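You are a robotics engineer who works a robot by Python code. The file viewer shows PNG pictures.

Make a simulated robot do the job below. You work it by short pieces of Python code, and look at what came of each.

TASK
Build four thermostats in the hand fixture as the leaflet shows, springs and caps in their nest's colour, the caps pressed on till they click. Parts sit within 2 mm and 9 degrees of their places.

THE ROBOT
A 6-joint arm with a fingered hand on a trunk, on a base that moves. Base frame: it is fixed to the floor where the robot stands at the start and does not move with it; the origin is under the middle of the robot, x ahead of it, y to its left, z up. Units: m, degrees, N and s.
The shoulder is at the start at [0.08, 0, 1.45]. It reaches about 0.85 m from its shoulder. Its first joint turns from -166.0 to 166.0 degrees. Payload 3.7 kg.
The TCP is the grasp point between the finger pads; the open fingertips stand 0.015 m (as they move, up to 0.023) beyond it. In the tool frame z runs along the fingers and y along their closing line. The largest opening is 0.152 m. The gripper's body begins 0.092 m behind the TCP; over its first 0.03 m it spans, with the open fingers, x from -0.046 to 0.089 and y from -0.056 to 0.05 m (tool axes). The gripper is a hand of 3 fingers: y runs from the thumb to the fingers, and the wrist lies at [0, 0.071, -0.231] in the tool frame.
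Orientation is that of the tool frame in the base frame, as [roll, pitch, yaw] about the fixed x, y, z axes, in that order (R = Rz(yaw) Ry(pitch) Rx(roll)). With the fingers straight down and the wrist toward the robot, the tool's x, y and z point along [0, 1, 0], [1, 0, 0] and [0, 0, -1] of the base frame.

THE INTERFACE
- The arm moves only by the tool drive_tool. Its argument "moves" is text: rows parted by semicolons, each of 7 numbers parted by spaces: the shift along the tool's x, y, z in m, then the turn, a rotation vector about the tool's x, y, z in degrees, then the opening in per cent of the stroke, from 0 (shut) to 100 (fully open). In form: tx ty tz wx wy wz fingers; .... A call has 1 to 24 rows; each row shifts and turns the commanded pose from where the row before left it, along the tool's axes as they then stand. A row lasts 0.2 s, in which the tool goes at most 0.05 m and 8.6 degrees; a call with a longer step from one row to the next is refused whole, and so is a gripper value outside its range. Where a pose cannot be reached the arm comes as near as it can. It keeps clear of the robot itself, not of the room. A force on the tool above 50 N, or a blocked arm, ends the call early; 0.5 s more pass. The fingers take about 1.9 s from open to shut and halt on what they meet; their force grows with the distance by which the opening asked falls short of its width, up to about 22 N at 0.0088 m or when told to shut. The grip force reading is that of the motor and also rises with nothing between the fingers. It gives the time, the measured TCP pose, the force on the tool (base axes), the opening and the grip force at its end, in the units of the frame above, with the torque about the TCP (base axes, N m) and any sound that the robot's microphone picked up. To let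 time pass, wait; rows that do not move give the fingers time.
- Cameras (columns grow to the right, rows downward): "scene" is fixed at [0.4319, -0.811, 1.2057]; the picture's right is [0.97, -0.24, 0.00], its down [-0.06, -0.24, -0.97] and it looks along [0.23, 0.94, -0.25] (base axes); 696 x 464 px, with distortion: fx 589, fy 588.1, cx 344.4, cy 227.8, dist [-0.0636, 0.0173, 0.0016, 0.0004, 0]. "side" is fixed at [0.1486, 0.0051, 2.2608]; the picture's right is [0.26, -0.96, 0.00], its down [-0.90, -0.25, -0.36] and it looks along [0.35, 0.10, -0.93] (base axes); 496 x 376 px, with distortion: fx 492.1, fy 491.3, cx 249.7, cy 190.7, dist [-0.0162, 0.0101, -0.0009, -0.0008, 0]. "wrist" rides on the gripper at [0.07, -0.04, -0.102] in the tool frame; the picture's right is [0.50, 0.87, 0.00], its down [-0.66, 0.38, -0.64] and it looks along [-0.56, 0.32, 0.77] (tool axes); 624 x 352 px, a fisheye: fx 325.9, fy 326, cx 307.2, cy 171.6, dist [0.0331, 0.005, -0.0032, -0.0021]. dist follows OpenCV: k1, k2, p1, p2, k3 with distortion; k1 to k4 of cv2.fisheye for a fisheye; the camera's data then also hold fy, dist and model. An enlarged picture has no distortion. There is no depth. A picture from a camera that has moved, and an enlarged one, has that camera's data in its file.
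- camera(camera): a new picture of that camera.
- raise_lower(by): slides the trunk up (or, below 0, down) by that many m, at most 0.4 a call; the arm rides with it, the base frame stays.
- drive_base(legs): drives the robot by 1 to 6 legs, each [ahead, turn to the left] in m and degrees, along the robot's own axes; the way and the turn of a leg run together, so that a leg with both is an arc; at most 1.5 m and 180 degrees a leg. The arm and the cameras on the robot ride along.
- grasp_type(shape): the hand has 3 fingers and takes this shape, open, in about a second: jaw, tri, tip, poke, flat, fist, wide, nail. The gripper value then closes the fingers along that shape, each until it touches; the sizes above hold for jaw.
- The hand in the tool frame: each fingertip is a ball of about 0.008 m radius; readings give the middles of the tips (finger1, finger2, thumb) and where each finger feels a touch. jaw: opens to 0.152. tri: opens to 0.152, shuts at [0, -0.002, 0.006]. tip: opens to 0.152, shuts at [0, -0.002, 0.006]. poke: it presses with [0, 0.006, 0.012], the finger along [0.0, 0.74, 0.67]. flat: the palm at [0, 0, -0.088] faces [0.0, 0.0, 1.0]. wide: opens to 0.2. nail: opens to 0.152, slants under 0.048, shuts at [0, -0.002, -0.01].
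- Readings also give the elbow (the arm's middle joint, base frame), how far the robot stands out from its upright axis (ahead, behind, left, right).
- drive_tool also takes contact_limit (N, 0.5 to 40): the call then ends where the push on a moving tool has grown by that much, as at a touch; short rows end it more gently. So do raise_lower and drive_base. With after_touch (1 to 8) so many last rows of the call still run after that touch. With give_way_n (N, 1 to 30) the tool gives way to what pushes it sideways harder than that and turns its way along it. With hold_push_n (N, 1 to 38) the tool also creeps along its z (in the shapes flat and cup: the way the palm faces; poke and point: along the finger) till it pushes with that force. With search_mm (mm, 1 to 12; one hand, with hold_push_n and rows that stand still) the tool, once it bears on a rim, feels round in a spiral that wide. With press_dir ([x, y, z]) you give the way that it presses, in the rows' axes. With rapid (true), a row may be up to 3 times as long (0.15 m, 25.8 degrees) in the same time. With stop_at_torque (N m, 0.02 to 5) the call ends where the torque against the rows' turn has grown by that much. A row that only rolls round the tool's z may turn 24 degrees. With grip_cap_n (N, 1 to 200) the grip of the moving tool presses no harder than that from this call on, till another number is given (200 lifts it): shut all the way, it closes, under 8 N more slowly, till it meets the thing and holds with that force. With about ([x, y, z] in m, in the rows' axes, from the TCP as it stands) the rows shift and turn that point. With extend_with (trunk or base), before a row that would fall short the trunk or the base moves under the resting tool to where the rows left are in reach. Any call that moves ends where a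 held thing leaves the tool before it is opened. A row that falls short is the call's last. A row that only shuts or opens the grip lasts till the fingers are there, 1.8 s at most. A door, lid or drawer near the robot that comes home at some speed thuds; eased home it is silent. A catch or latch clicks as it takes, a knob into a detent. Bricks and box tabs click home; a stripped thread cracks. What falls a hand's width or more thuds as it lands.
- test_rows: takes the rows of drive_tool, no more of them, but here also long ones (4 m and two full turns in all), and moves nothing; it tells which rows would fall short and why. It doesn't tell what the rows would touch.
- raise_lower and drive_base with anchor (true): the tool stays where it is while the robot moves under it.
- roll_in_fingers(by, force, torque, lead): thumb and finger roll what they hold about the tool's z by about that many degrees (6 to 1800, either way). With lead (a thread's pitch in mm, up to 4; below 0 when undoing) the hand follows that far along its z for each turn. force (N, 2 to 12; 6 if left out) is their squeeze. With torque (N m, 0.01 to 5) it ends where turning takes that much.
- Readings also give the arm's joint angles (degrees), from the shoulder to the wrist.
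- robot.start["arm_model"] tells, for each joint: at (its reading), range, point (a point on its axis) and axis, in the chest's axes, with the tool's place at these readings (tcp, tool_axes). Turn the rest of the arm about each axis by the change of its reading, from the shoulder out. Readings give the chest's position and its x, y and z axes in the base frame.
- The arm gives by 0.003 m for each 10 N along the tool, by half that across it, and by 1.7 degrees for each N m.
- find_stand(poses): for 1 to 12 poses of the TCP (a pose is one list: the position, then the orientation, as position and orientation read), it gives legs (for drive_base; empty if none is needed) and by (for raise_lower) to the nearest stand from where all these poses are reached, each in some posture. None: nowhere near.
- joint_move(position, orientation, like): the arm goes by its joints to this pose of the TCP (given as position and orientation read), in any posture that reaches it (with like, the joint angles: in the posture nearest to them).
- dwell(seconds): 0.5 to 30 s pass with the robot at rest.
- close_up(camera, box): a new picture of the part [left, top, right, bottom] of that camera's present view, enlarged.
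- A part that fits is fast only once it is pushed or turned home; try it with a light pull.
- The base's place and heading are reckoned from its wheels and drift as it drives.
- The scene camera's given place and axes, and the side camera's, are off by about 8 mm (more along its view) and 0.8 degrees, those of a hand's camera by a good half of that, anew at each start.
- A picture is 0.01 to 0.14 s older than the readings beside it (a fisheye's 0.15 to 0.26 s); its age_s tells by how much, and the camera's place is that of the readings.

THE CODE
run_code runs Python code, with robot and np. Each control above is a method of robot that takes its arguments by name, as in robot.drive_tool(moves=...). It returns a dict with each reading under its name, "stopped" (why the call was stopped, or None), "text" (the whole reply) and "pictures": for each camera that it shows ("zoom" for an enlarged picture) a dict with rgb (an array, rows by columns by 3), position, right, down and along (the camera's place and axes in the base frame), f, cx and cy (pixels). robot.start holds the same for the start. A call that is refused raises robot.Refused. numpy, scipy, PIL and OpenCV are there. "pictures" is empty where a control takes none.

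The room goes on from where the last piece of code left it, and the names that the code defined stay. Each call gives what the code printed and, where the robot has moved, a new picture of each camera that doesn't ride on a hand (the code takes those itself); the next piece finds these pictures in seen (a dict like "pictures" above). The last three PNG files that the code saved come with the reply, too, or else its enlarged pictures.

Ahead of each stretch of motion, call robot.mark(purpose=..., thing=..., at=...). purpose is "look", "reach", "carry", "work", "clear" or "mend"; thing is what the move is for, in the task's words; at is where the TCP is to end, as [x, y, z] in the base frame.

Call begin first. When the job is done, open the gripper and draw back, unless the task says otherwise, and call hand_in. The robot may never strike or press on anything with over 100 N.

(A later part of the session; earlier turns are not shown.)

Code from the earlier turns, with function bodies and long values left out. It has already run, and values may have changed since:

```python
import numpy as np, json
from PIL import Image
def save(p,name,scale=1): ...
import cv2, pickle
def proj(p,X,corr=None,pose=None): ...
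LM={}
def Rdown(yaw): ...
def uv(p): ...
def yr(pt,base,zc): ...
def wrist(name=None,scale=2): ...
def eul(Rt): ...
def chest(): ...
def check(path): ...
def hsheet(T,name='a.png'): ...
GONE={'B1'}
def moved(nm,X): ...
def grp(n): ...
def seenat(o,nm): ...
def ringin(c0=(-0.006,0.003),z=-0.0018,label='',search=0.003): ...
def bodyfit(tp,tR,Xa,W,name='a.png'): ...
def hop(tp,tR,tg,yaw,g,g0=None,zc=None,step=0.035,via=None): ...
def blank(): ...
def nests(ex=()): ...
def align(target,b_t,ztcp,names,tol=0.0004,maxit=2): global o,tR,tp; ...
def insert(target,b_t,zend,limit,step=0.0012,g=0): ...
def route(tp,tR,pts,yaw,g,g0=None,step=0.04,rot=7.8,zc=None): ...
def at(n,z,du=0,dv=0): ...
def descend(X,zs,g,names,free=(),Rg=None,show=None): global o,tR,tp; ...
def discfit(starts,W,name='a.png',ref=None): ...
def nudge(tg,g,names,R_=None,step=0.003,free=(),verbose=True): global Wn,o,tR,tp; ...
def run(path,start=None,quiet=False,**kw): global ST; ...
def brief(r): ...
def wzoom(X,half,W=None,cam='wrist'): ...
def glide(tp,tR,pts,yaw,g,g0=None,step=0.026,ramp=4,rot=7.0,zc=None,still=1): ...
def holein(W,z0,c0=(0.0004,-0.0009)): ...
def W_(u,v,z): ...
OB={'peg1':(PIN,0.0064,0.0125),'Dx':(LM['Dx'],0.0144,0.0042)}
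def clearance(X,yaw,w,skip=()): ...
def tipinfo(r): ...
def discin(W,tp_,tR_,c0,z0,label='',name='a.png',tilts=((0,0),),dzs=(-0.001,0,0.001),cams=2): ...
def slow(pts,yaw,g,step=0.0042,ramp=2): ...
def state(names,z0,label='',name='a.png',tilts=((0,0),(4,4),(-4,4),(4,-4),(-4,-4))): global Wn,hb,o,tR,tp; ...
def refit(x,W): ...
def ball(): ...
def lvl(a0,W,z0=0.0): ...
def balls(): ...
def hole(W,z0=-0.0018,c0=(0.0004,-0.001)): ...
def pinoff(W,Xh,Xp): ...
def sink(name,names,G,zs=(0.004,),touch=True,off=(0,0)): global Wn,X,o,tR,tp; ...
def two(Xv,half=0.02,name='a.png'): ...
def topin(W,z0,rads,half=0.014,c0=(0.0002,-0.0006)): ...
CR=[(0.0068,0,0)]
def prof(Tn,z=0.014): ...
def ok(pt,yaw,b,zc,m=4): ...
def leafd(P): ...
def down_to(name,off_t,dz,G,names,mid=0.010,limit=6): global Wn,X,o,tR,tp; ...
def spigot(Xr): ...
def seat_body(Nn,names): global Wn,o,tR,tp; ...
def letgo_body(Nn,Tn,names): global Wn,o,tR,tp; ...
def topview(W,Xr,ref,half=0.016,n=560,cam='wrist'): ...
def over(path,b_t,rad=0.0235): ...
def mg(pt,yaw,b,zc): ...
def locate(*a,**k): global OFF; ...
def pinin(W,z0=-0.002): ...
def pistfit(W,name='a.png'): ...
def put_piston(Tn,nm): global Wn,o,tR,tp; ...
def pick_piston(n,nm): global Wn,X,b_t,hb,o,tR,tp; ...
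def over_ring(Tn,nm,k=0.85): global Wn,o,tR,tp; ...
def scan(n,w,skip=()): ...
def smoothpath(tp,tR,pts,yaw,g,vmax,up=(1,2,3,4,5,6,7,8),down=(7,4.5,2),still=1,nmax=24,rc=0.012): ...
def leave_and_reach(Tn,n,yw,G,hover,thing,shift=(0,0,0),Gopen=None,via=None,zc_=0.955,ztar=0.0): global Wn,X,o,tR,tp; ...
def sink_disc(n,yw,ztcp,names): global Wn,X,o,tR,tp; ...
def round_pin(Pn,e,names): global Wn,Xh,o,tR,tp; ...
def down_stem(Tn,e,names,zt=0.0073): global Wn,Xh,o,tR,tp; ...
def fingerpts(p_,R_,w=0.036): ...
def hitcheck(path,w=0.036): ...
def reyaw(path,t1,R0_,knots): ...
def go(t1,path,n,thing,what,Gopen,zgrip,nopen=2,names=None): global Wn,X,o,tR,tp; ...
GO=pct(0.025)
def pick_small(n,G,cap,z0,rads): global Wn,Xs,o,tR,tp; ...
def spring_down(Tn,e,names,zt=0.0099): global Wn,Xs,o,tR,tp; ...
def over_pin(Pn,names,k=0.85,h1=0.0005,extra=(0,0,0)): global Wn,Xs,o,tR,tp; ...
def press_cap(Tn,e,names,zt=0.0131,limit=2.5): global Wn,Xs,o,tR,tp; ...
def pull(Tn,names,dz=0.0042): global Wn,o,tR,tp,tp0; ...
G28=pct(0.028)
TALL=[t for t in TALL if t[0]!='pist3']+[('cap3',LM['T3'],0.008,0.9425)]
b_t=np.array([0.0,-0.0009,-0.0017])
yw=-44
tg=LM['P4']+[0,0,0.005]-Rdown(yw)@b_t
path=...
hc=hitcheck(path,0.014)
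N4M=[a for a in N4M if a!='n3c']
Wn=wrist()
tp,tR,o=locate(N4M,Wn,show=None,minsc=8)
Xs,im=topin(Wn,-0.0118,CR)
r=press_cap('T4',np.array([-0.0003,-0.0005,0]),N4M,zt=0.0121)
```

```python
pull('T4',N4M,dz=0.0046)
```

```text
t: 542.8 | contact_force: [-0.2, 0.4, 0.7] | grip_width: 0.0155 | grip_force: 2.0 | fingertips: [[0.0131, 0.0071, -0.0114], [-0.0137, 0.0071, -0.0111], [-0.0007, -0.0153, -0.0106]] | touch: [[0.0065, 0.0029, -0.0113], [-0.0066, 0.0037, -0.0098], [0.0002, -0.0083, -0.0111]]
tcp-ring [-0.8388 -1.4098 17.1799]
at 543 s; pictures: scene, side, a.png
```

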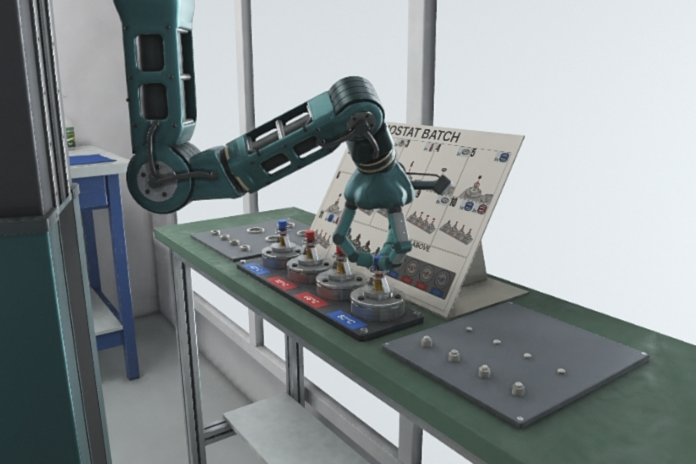

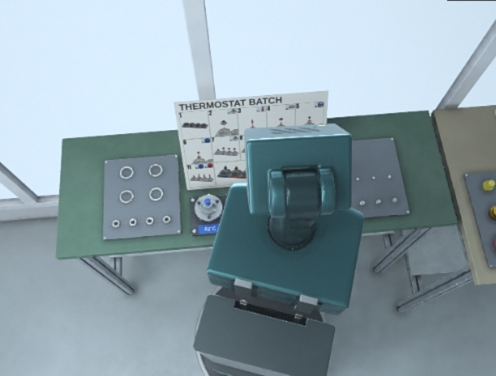

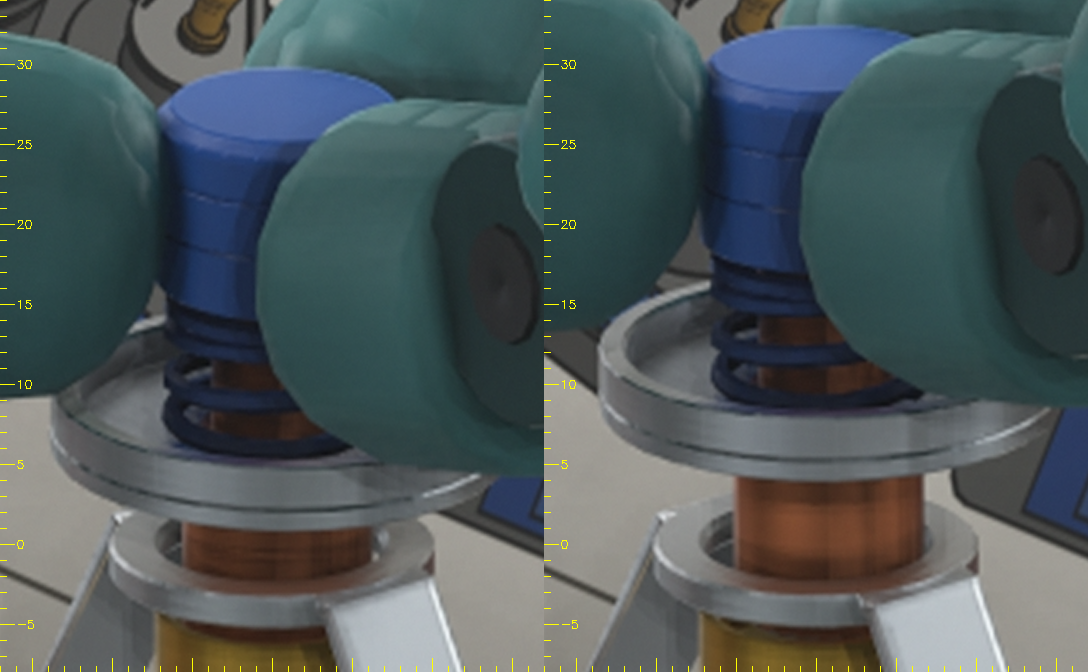

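```python
e=np.array([-0.0004,0.0005,0])
r=run([(tp+e*f-[0,0,dz],tR,0) for f,dz in ((0.8,0.001),(1,0.0022),(1,0.0034),(1,0.0044),(1,0.0044))],start=(tp,tR),contact_limit=3)
Wn=wrist(); tp,tR,o=locate(N4M,Wn,show=None,minsc=8,verbose=False); print('tcp-ring',(tp-LM['T4'])*1000)
Image.fromarray(prof('T4')).save('a.png')
```

```text
t: 544.0 | contact_force: [-0.3, -0.5, 0.4] | grip_width: 0.0153 | grip_force: 2.5 | fingertips: [[0.0128, 0.0067, -0.0111], [-0.0128, 0.0066, -0.0108], [-0.0007, -0.0153, -0.0106]] | touch: [[0.0061, 0.0028, -0.0107], [-0.0064, 0.0032, -0.0105], [-0.0005, -0.0091, -0.0115]]
tcp-ring [-0.9129 -1.3517 14.1086]
at 544 s; pictures: scene, side, a.png
```

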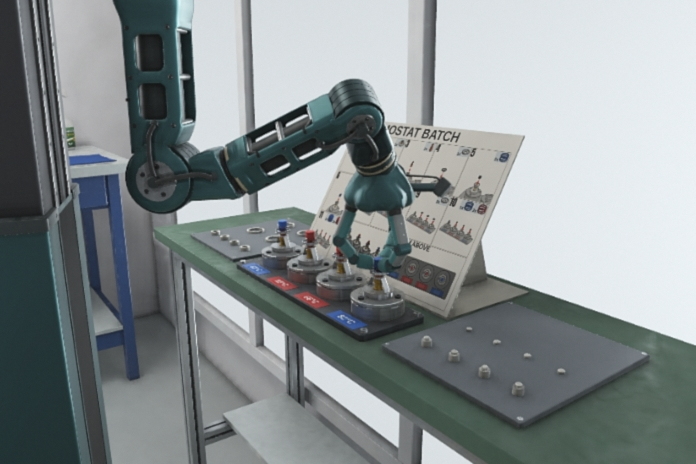

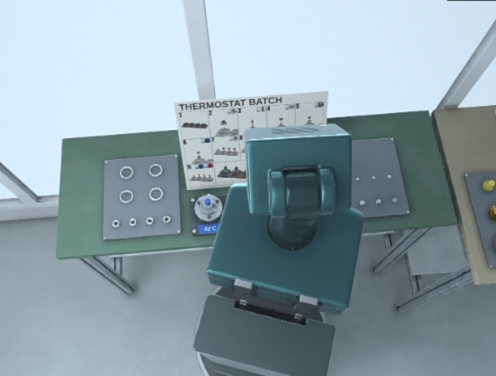

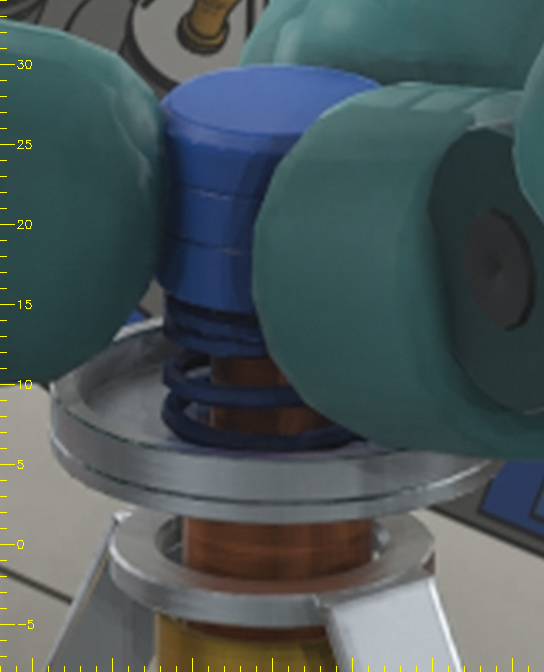

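```python
TALL=[t for t in TALL if t[0]!='pist4']+[('cap4',LM['T4'],0.008,0.9425)]
b,zc=chest()
for P in (W_(0.62,-0.36,1.03),W_(0.60,-0.40,1.04),W_(0.62,-0.42,1.06)):
    print(np.round(P,3),yr(P,b,zc),[mg(P,y,b,zc)[0] for y in (-60,-70,-80)])
t1=tp+[0,0,0.0002]; yw=-72; tg=W_(0.61,-0.40,1.04)
path,bad=smoothpath(t1,tR,[np.r_[t1[:2],0.965],W_(0.63,-0.31,0.995),tg],yw,G28,30,up=(4,9,13,17,23),down=(22,14,8,3),still=2,rc=0.014)
path=[(p_,R_,G28 if i<4 else min(100,G28+(100-G28)*(i-3)/8)) for i,(p_,R_,g_) in enumerate(path)]
print([(np.round(uv(p_),3).tolist(),round(eul(R_)[2]),round(g_),mg(p_,eul(R_)[2],b,zc)[0],hitcheck([(p_-[0,0,0.025*(g_>30)],R_,0)],min(0.1,g_*0.00152))) for p_,R_,g_ in path]); blank()
```

```text
[ 0.707 -0.12   1.03 ] (-95, -70) [0, 4, 8]
[ 0.702 -0.165  1.04 ] (-105, -80) [-1, 0, 4]
[ 0.728 -0.176  1.06 ] (-100, -85) [-1, -1, 2]
rows 14 L 197 vmax 29.2 []
[([0.641, -0.259, 0.933], -44, 18, 16, {'disc4': 9, 'cap4': 3}), ([0.641, -0.259, 0.942], -44, 18, 16, {'disc4': 17, 'cap4': 6}), ([0.641, -0.259, 0.954], -44, 18, 12, {'disc4': 30, 'cap4': 15}), ([0.639, -0.265, 0.969], -46, 18, 12, {'cap4': 27}), ([0.635, -0.284, 0.98], -49, 29, 8, {}), ([0.63, -0.309, 0.994], -54, 39, 8, {}), ([0.625, -0.334, 1.007], -59, 49, 6, {}), ([0.619, -0.36, 1.02], -64, 59, 4, {}), ([0.615, -0.379, 1.029], -68, 69, 2, {}), ([0.612, -0.391, 1.035], -70, 80, 2, {}), ([0.611, -0.397, 1.039], -71, 90, 2, {}), ([0.61, -0.4, 1.04], -72, 100, 2, {}), ([0.61, -0.4, 1.04], -72, 100, 2, {}), ([0.61, -0.4, 1.04], -72, 100, 2, {})]
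at 544 s; pictures: a.png
```

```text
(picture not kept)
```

```python
yw=-82; tg=W_(0.61,-0.40,1.03)
path,bad=smoothpath(t1,tR,[np.r_[t1[:2],0.965],W_(0.63,-0.31,0.99),tg],yw,G28,30,up=(4,9,13,17,23),down=(22,14,8,3),still=2,rc=0.014)
path=[(p_,R_,G28 if i<4 else min(100,G28+(100-G28)*(i-3)/7)) for i,(p_,R_,g_) in enumerate(path)]
mm=min(mg(p_,eul(R_)[2],b,zc)[0] for p_,R_,g_ in path); mt=np.abs(np.diff([eul(R_)[2] for _,R_,_ in path])).max(); print(mm,mt)
assert not bad and mm>=4 and mt<8.4
robot.mark(purpose='clear',thing='cap in nest 4',at=[float(x) for x in tg])
r=run([(t1,tR,G28)]*2,start=(tp,tR),quiet=None); tipinfo(r)
r=run(path,start=(t1,tR))
hsheet([prof('T%d'%i) for i in (1,2,3,4)],'a.png')
Image.fromarray(wzoom(W_(0.66,-0.115,0.92),0.14,cam='scene')['rgb']).resize((1392,928)).save('b.png')
Wn=wrist(); save(Wn,'c.png',2)
```

```text
rows 14 L 193 vmax 28.5 []
8 6.796119406150169
centre [ 0.4 -0.3] R 22.1 z [-10.1  -9.7 -10.5] w 26.5 F 0.1 None
t: 548.7 | contact_force: [0.6, -0.6, -0.3] | mean force: [0.17, -0.36, 0.08] | grip_width: 0.1454 | grip_force: 0.1 | fingertips: [[0.073, 0.0414, 0.0064], [-0.0734, 0.0415, 0.0055], [-0.0005, -0.0825, 0.0059]]
at 549 s; pictures: scene, side, b.png, c.png
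```

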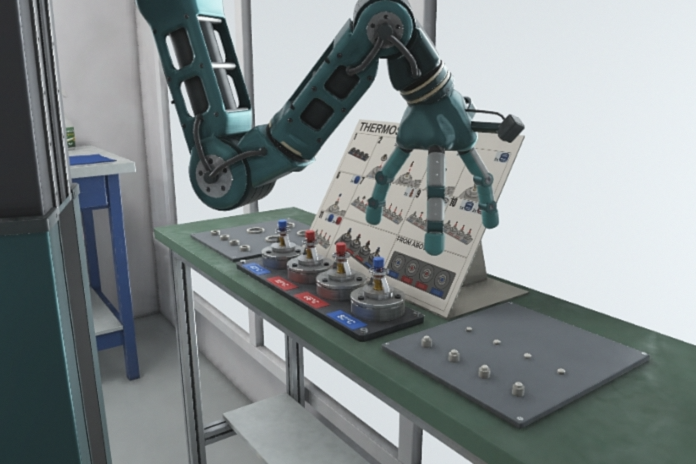

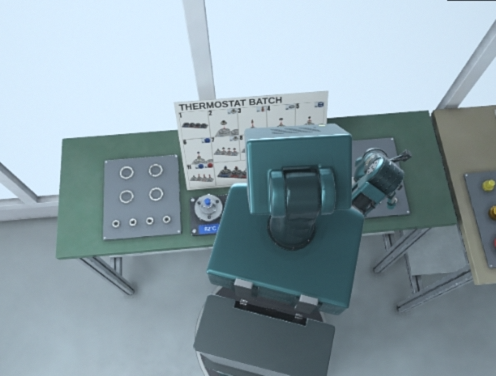

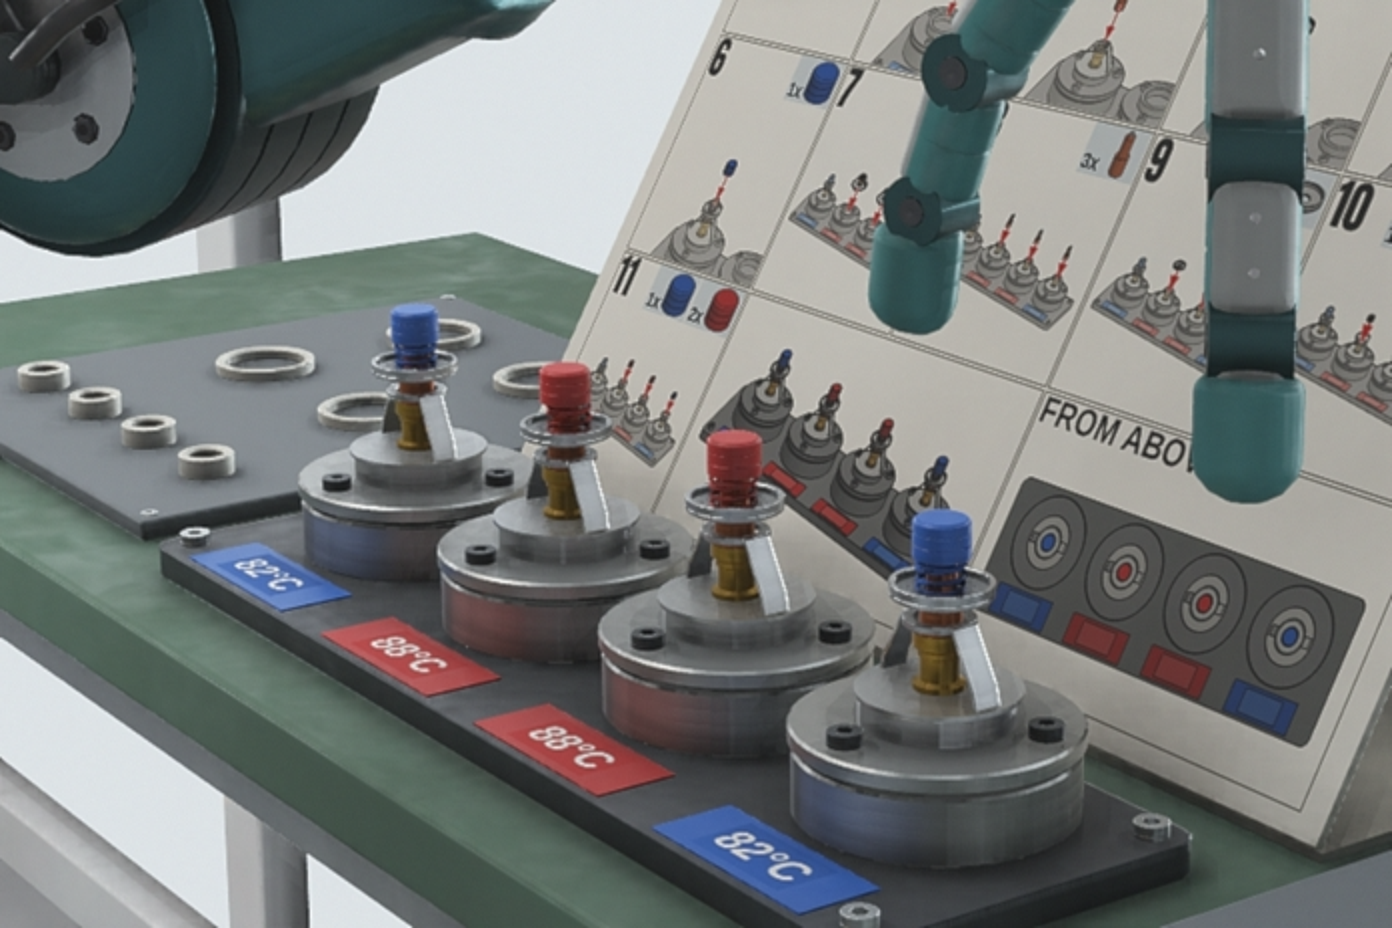

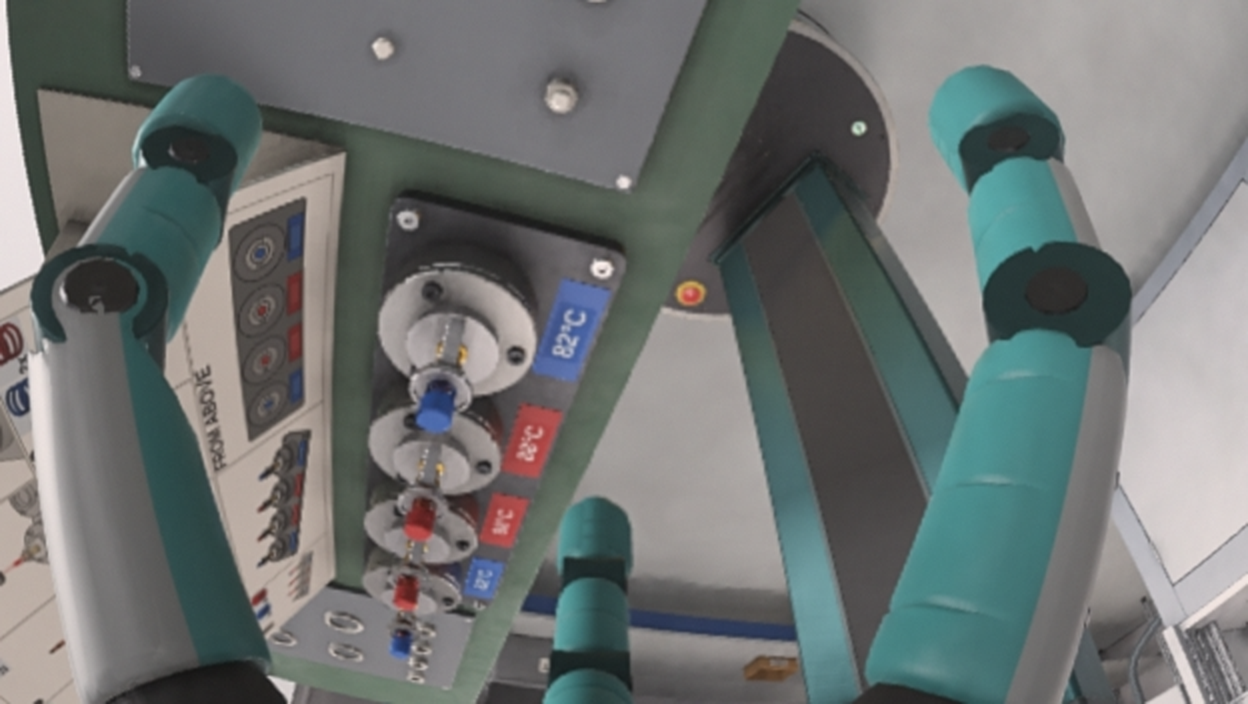

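```python
im=np.hstack([prof('T%d'%i) for i in (1,2,3,4)]); Image.fromarray(im).resize((im.shape[1]*3//4,im.shape[0]*3//4),Image.LANCZOS).save('a.png')
T=[]
for i in (1,2,3,4):
    C=LM['N%d'%i]+[0,0,0.0016]; z=wzoom(C,0.036,cam='scene'); a=np.radians(110.5); e1=np.array([np.cos(a),np.sin(a),0]); e2=np.array([-np.sin(a),np.cos(a),0])
    n=400; half=0.028; g=np.linspace(-half,half,n); A,B=np.meshgrid(g,-g); q=proj(z,(C+A[...,None]*e1+B[...,None]*e2).reshape(-1,3)).reshape(n,n,2).astype(np.float32)
    t=cv2.remap(z['rgb'],q[...,0],q[...,1],cv2.INTER_CUBIC); s=n/2/half
    for d in (-18,-9,0,9,18):
        c,s_=-np.cos(np.radians(d)),np.sin(np.radians(d)); cv2.line(t,(int(n/2+0.0215*s*c),int(n/2-0.0215*s*s_)),(int(n/2+0.027*s*c),int(n/2-0.027*s*s_)),(255,0,255) if d else (255,255,0),1,cv2.LINE_AA)
    cv2.circle(t,(n//2,n//2),int(0.0229*s),(0,255,0),1,cv2.LINE_AA); T.append(t)
Image.fromarray(np.hstack(T)).save('b.png')
tp,tR,o=locate(['n4a','n4b','n4c','n3a','n3b','n2a','n2b','FRn','FRf','mRnl','mRfl','G1'],Wn,show=None,minsc=8)
T=[]
for i in (1,2,3,4):
    z=wzoom(LM['T%d'%i]+[0,0,0.005],0.036,Wn); im=z['rgb'].copy()
    for h in np.arange(-0.02,0.0281,0.004):
        q=proj(z,LM['T%d'%i]+[0,0,h]); cv2.circle(im,(int(q[0]),int(q[1])),2,(255,255,0),-1)
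    T.append(cv2.resize(im,(400,400)))
Image.fromarray(np.hstack(T)).save('c.png')
```

```text
tool [ 0.712  -0.1601  1.0292] [179.42  -0.27 -81.77] vs reading [0.2 3.  0.8] resid {'n4a': (0.0, 0.1), 'n4b': (0.1, -0.0), 'n3a': (0.1, 0.0), 'n3b': (0.1, 0.1), 'n2a': (0.1, 0.1), 'n2b': (0.0, -0.1), 'FRn': (0.0, -0.1), 'FRf': (-0.0, -0.1), 'mRnl': (0.0, -0.3), 'mRfl': (-0.0, 0.2), 'G1': (-0.2, -0.1)}
at 549 s; pictures: a.png, b.png, c.png
```

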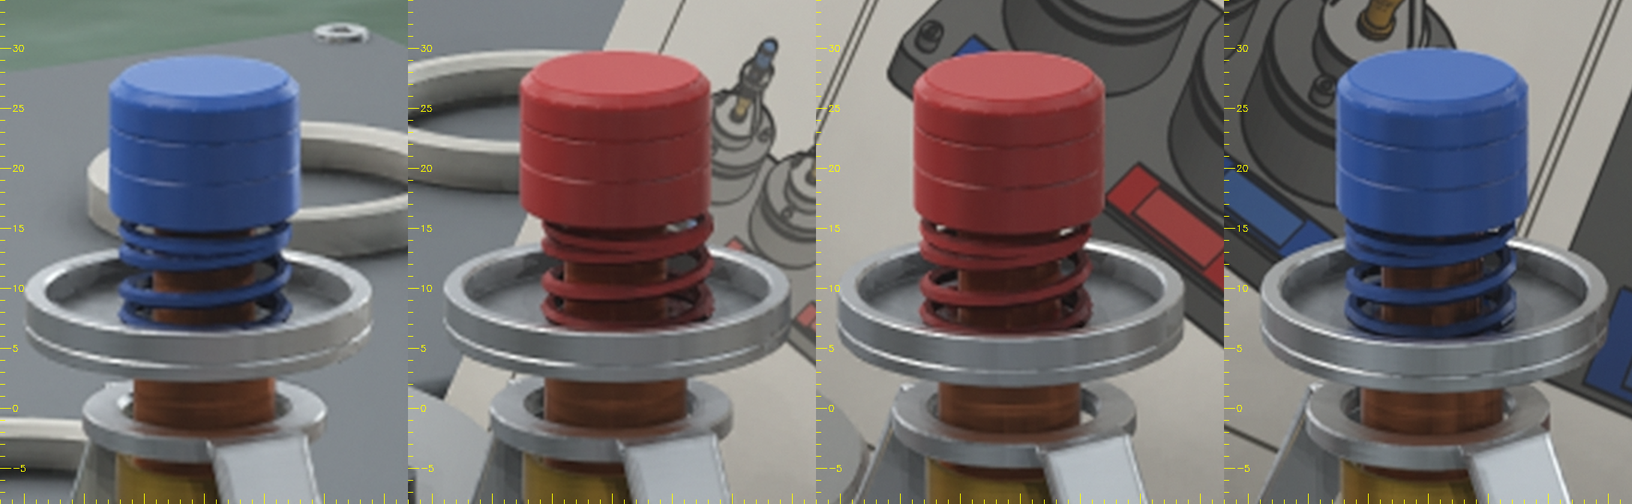

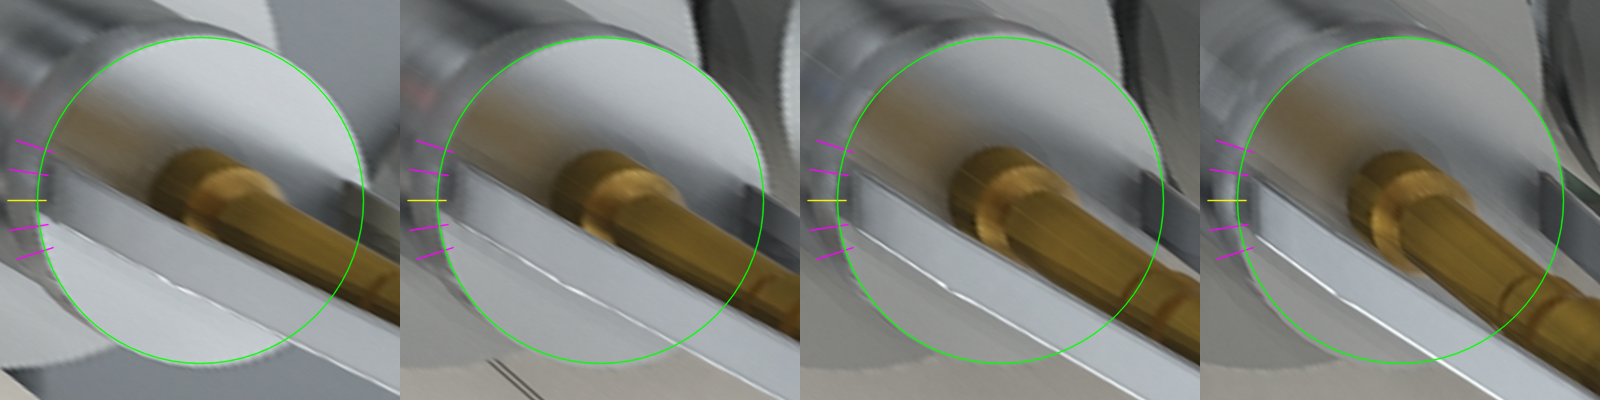

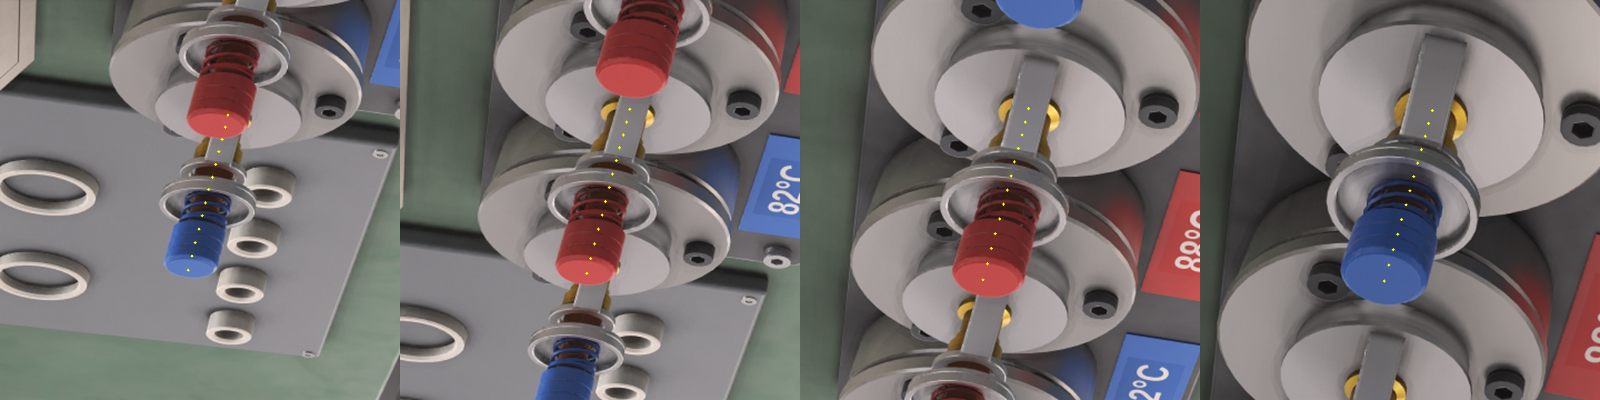

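Request:
hand_in()

```text
Handed in.
```

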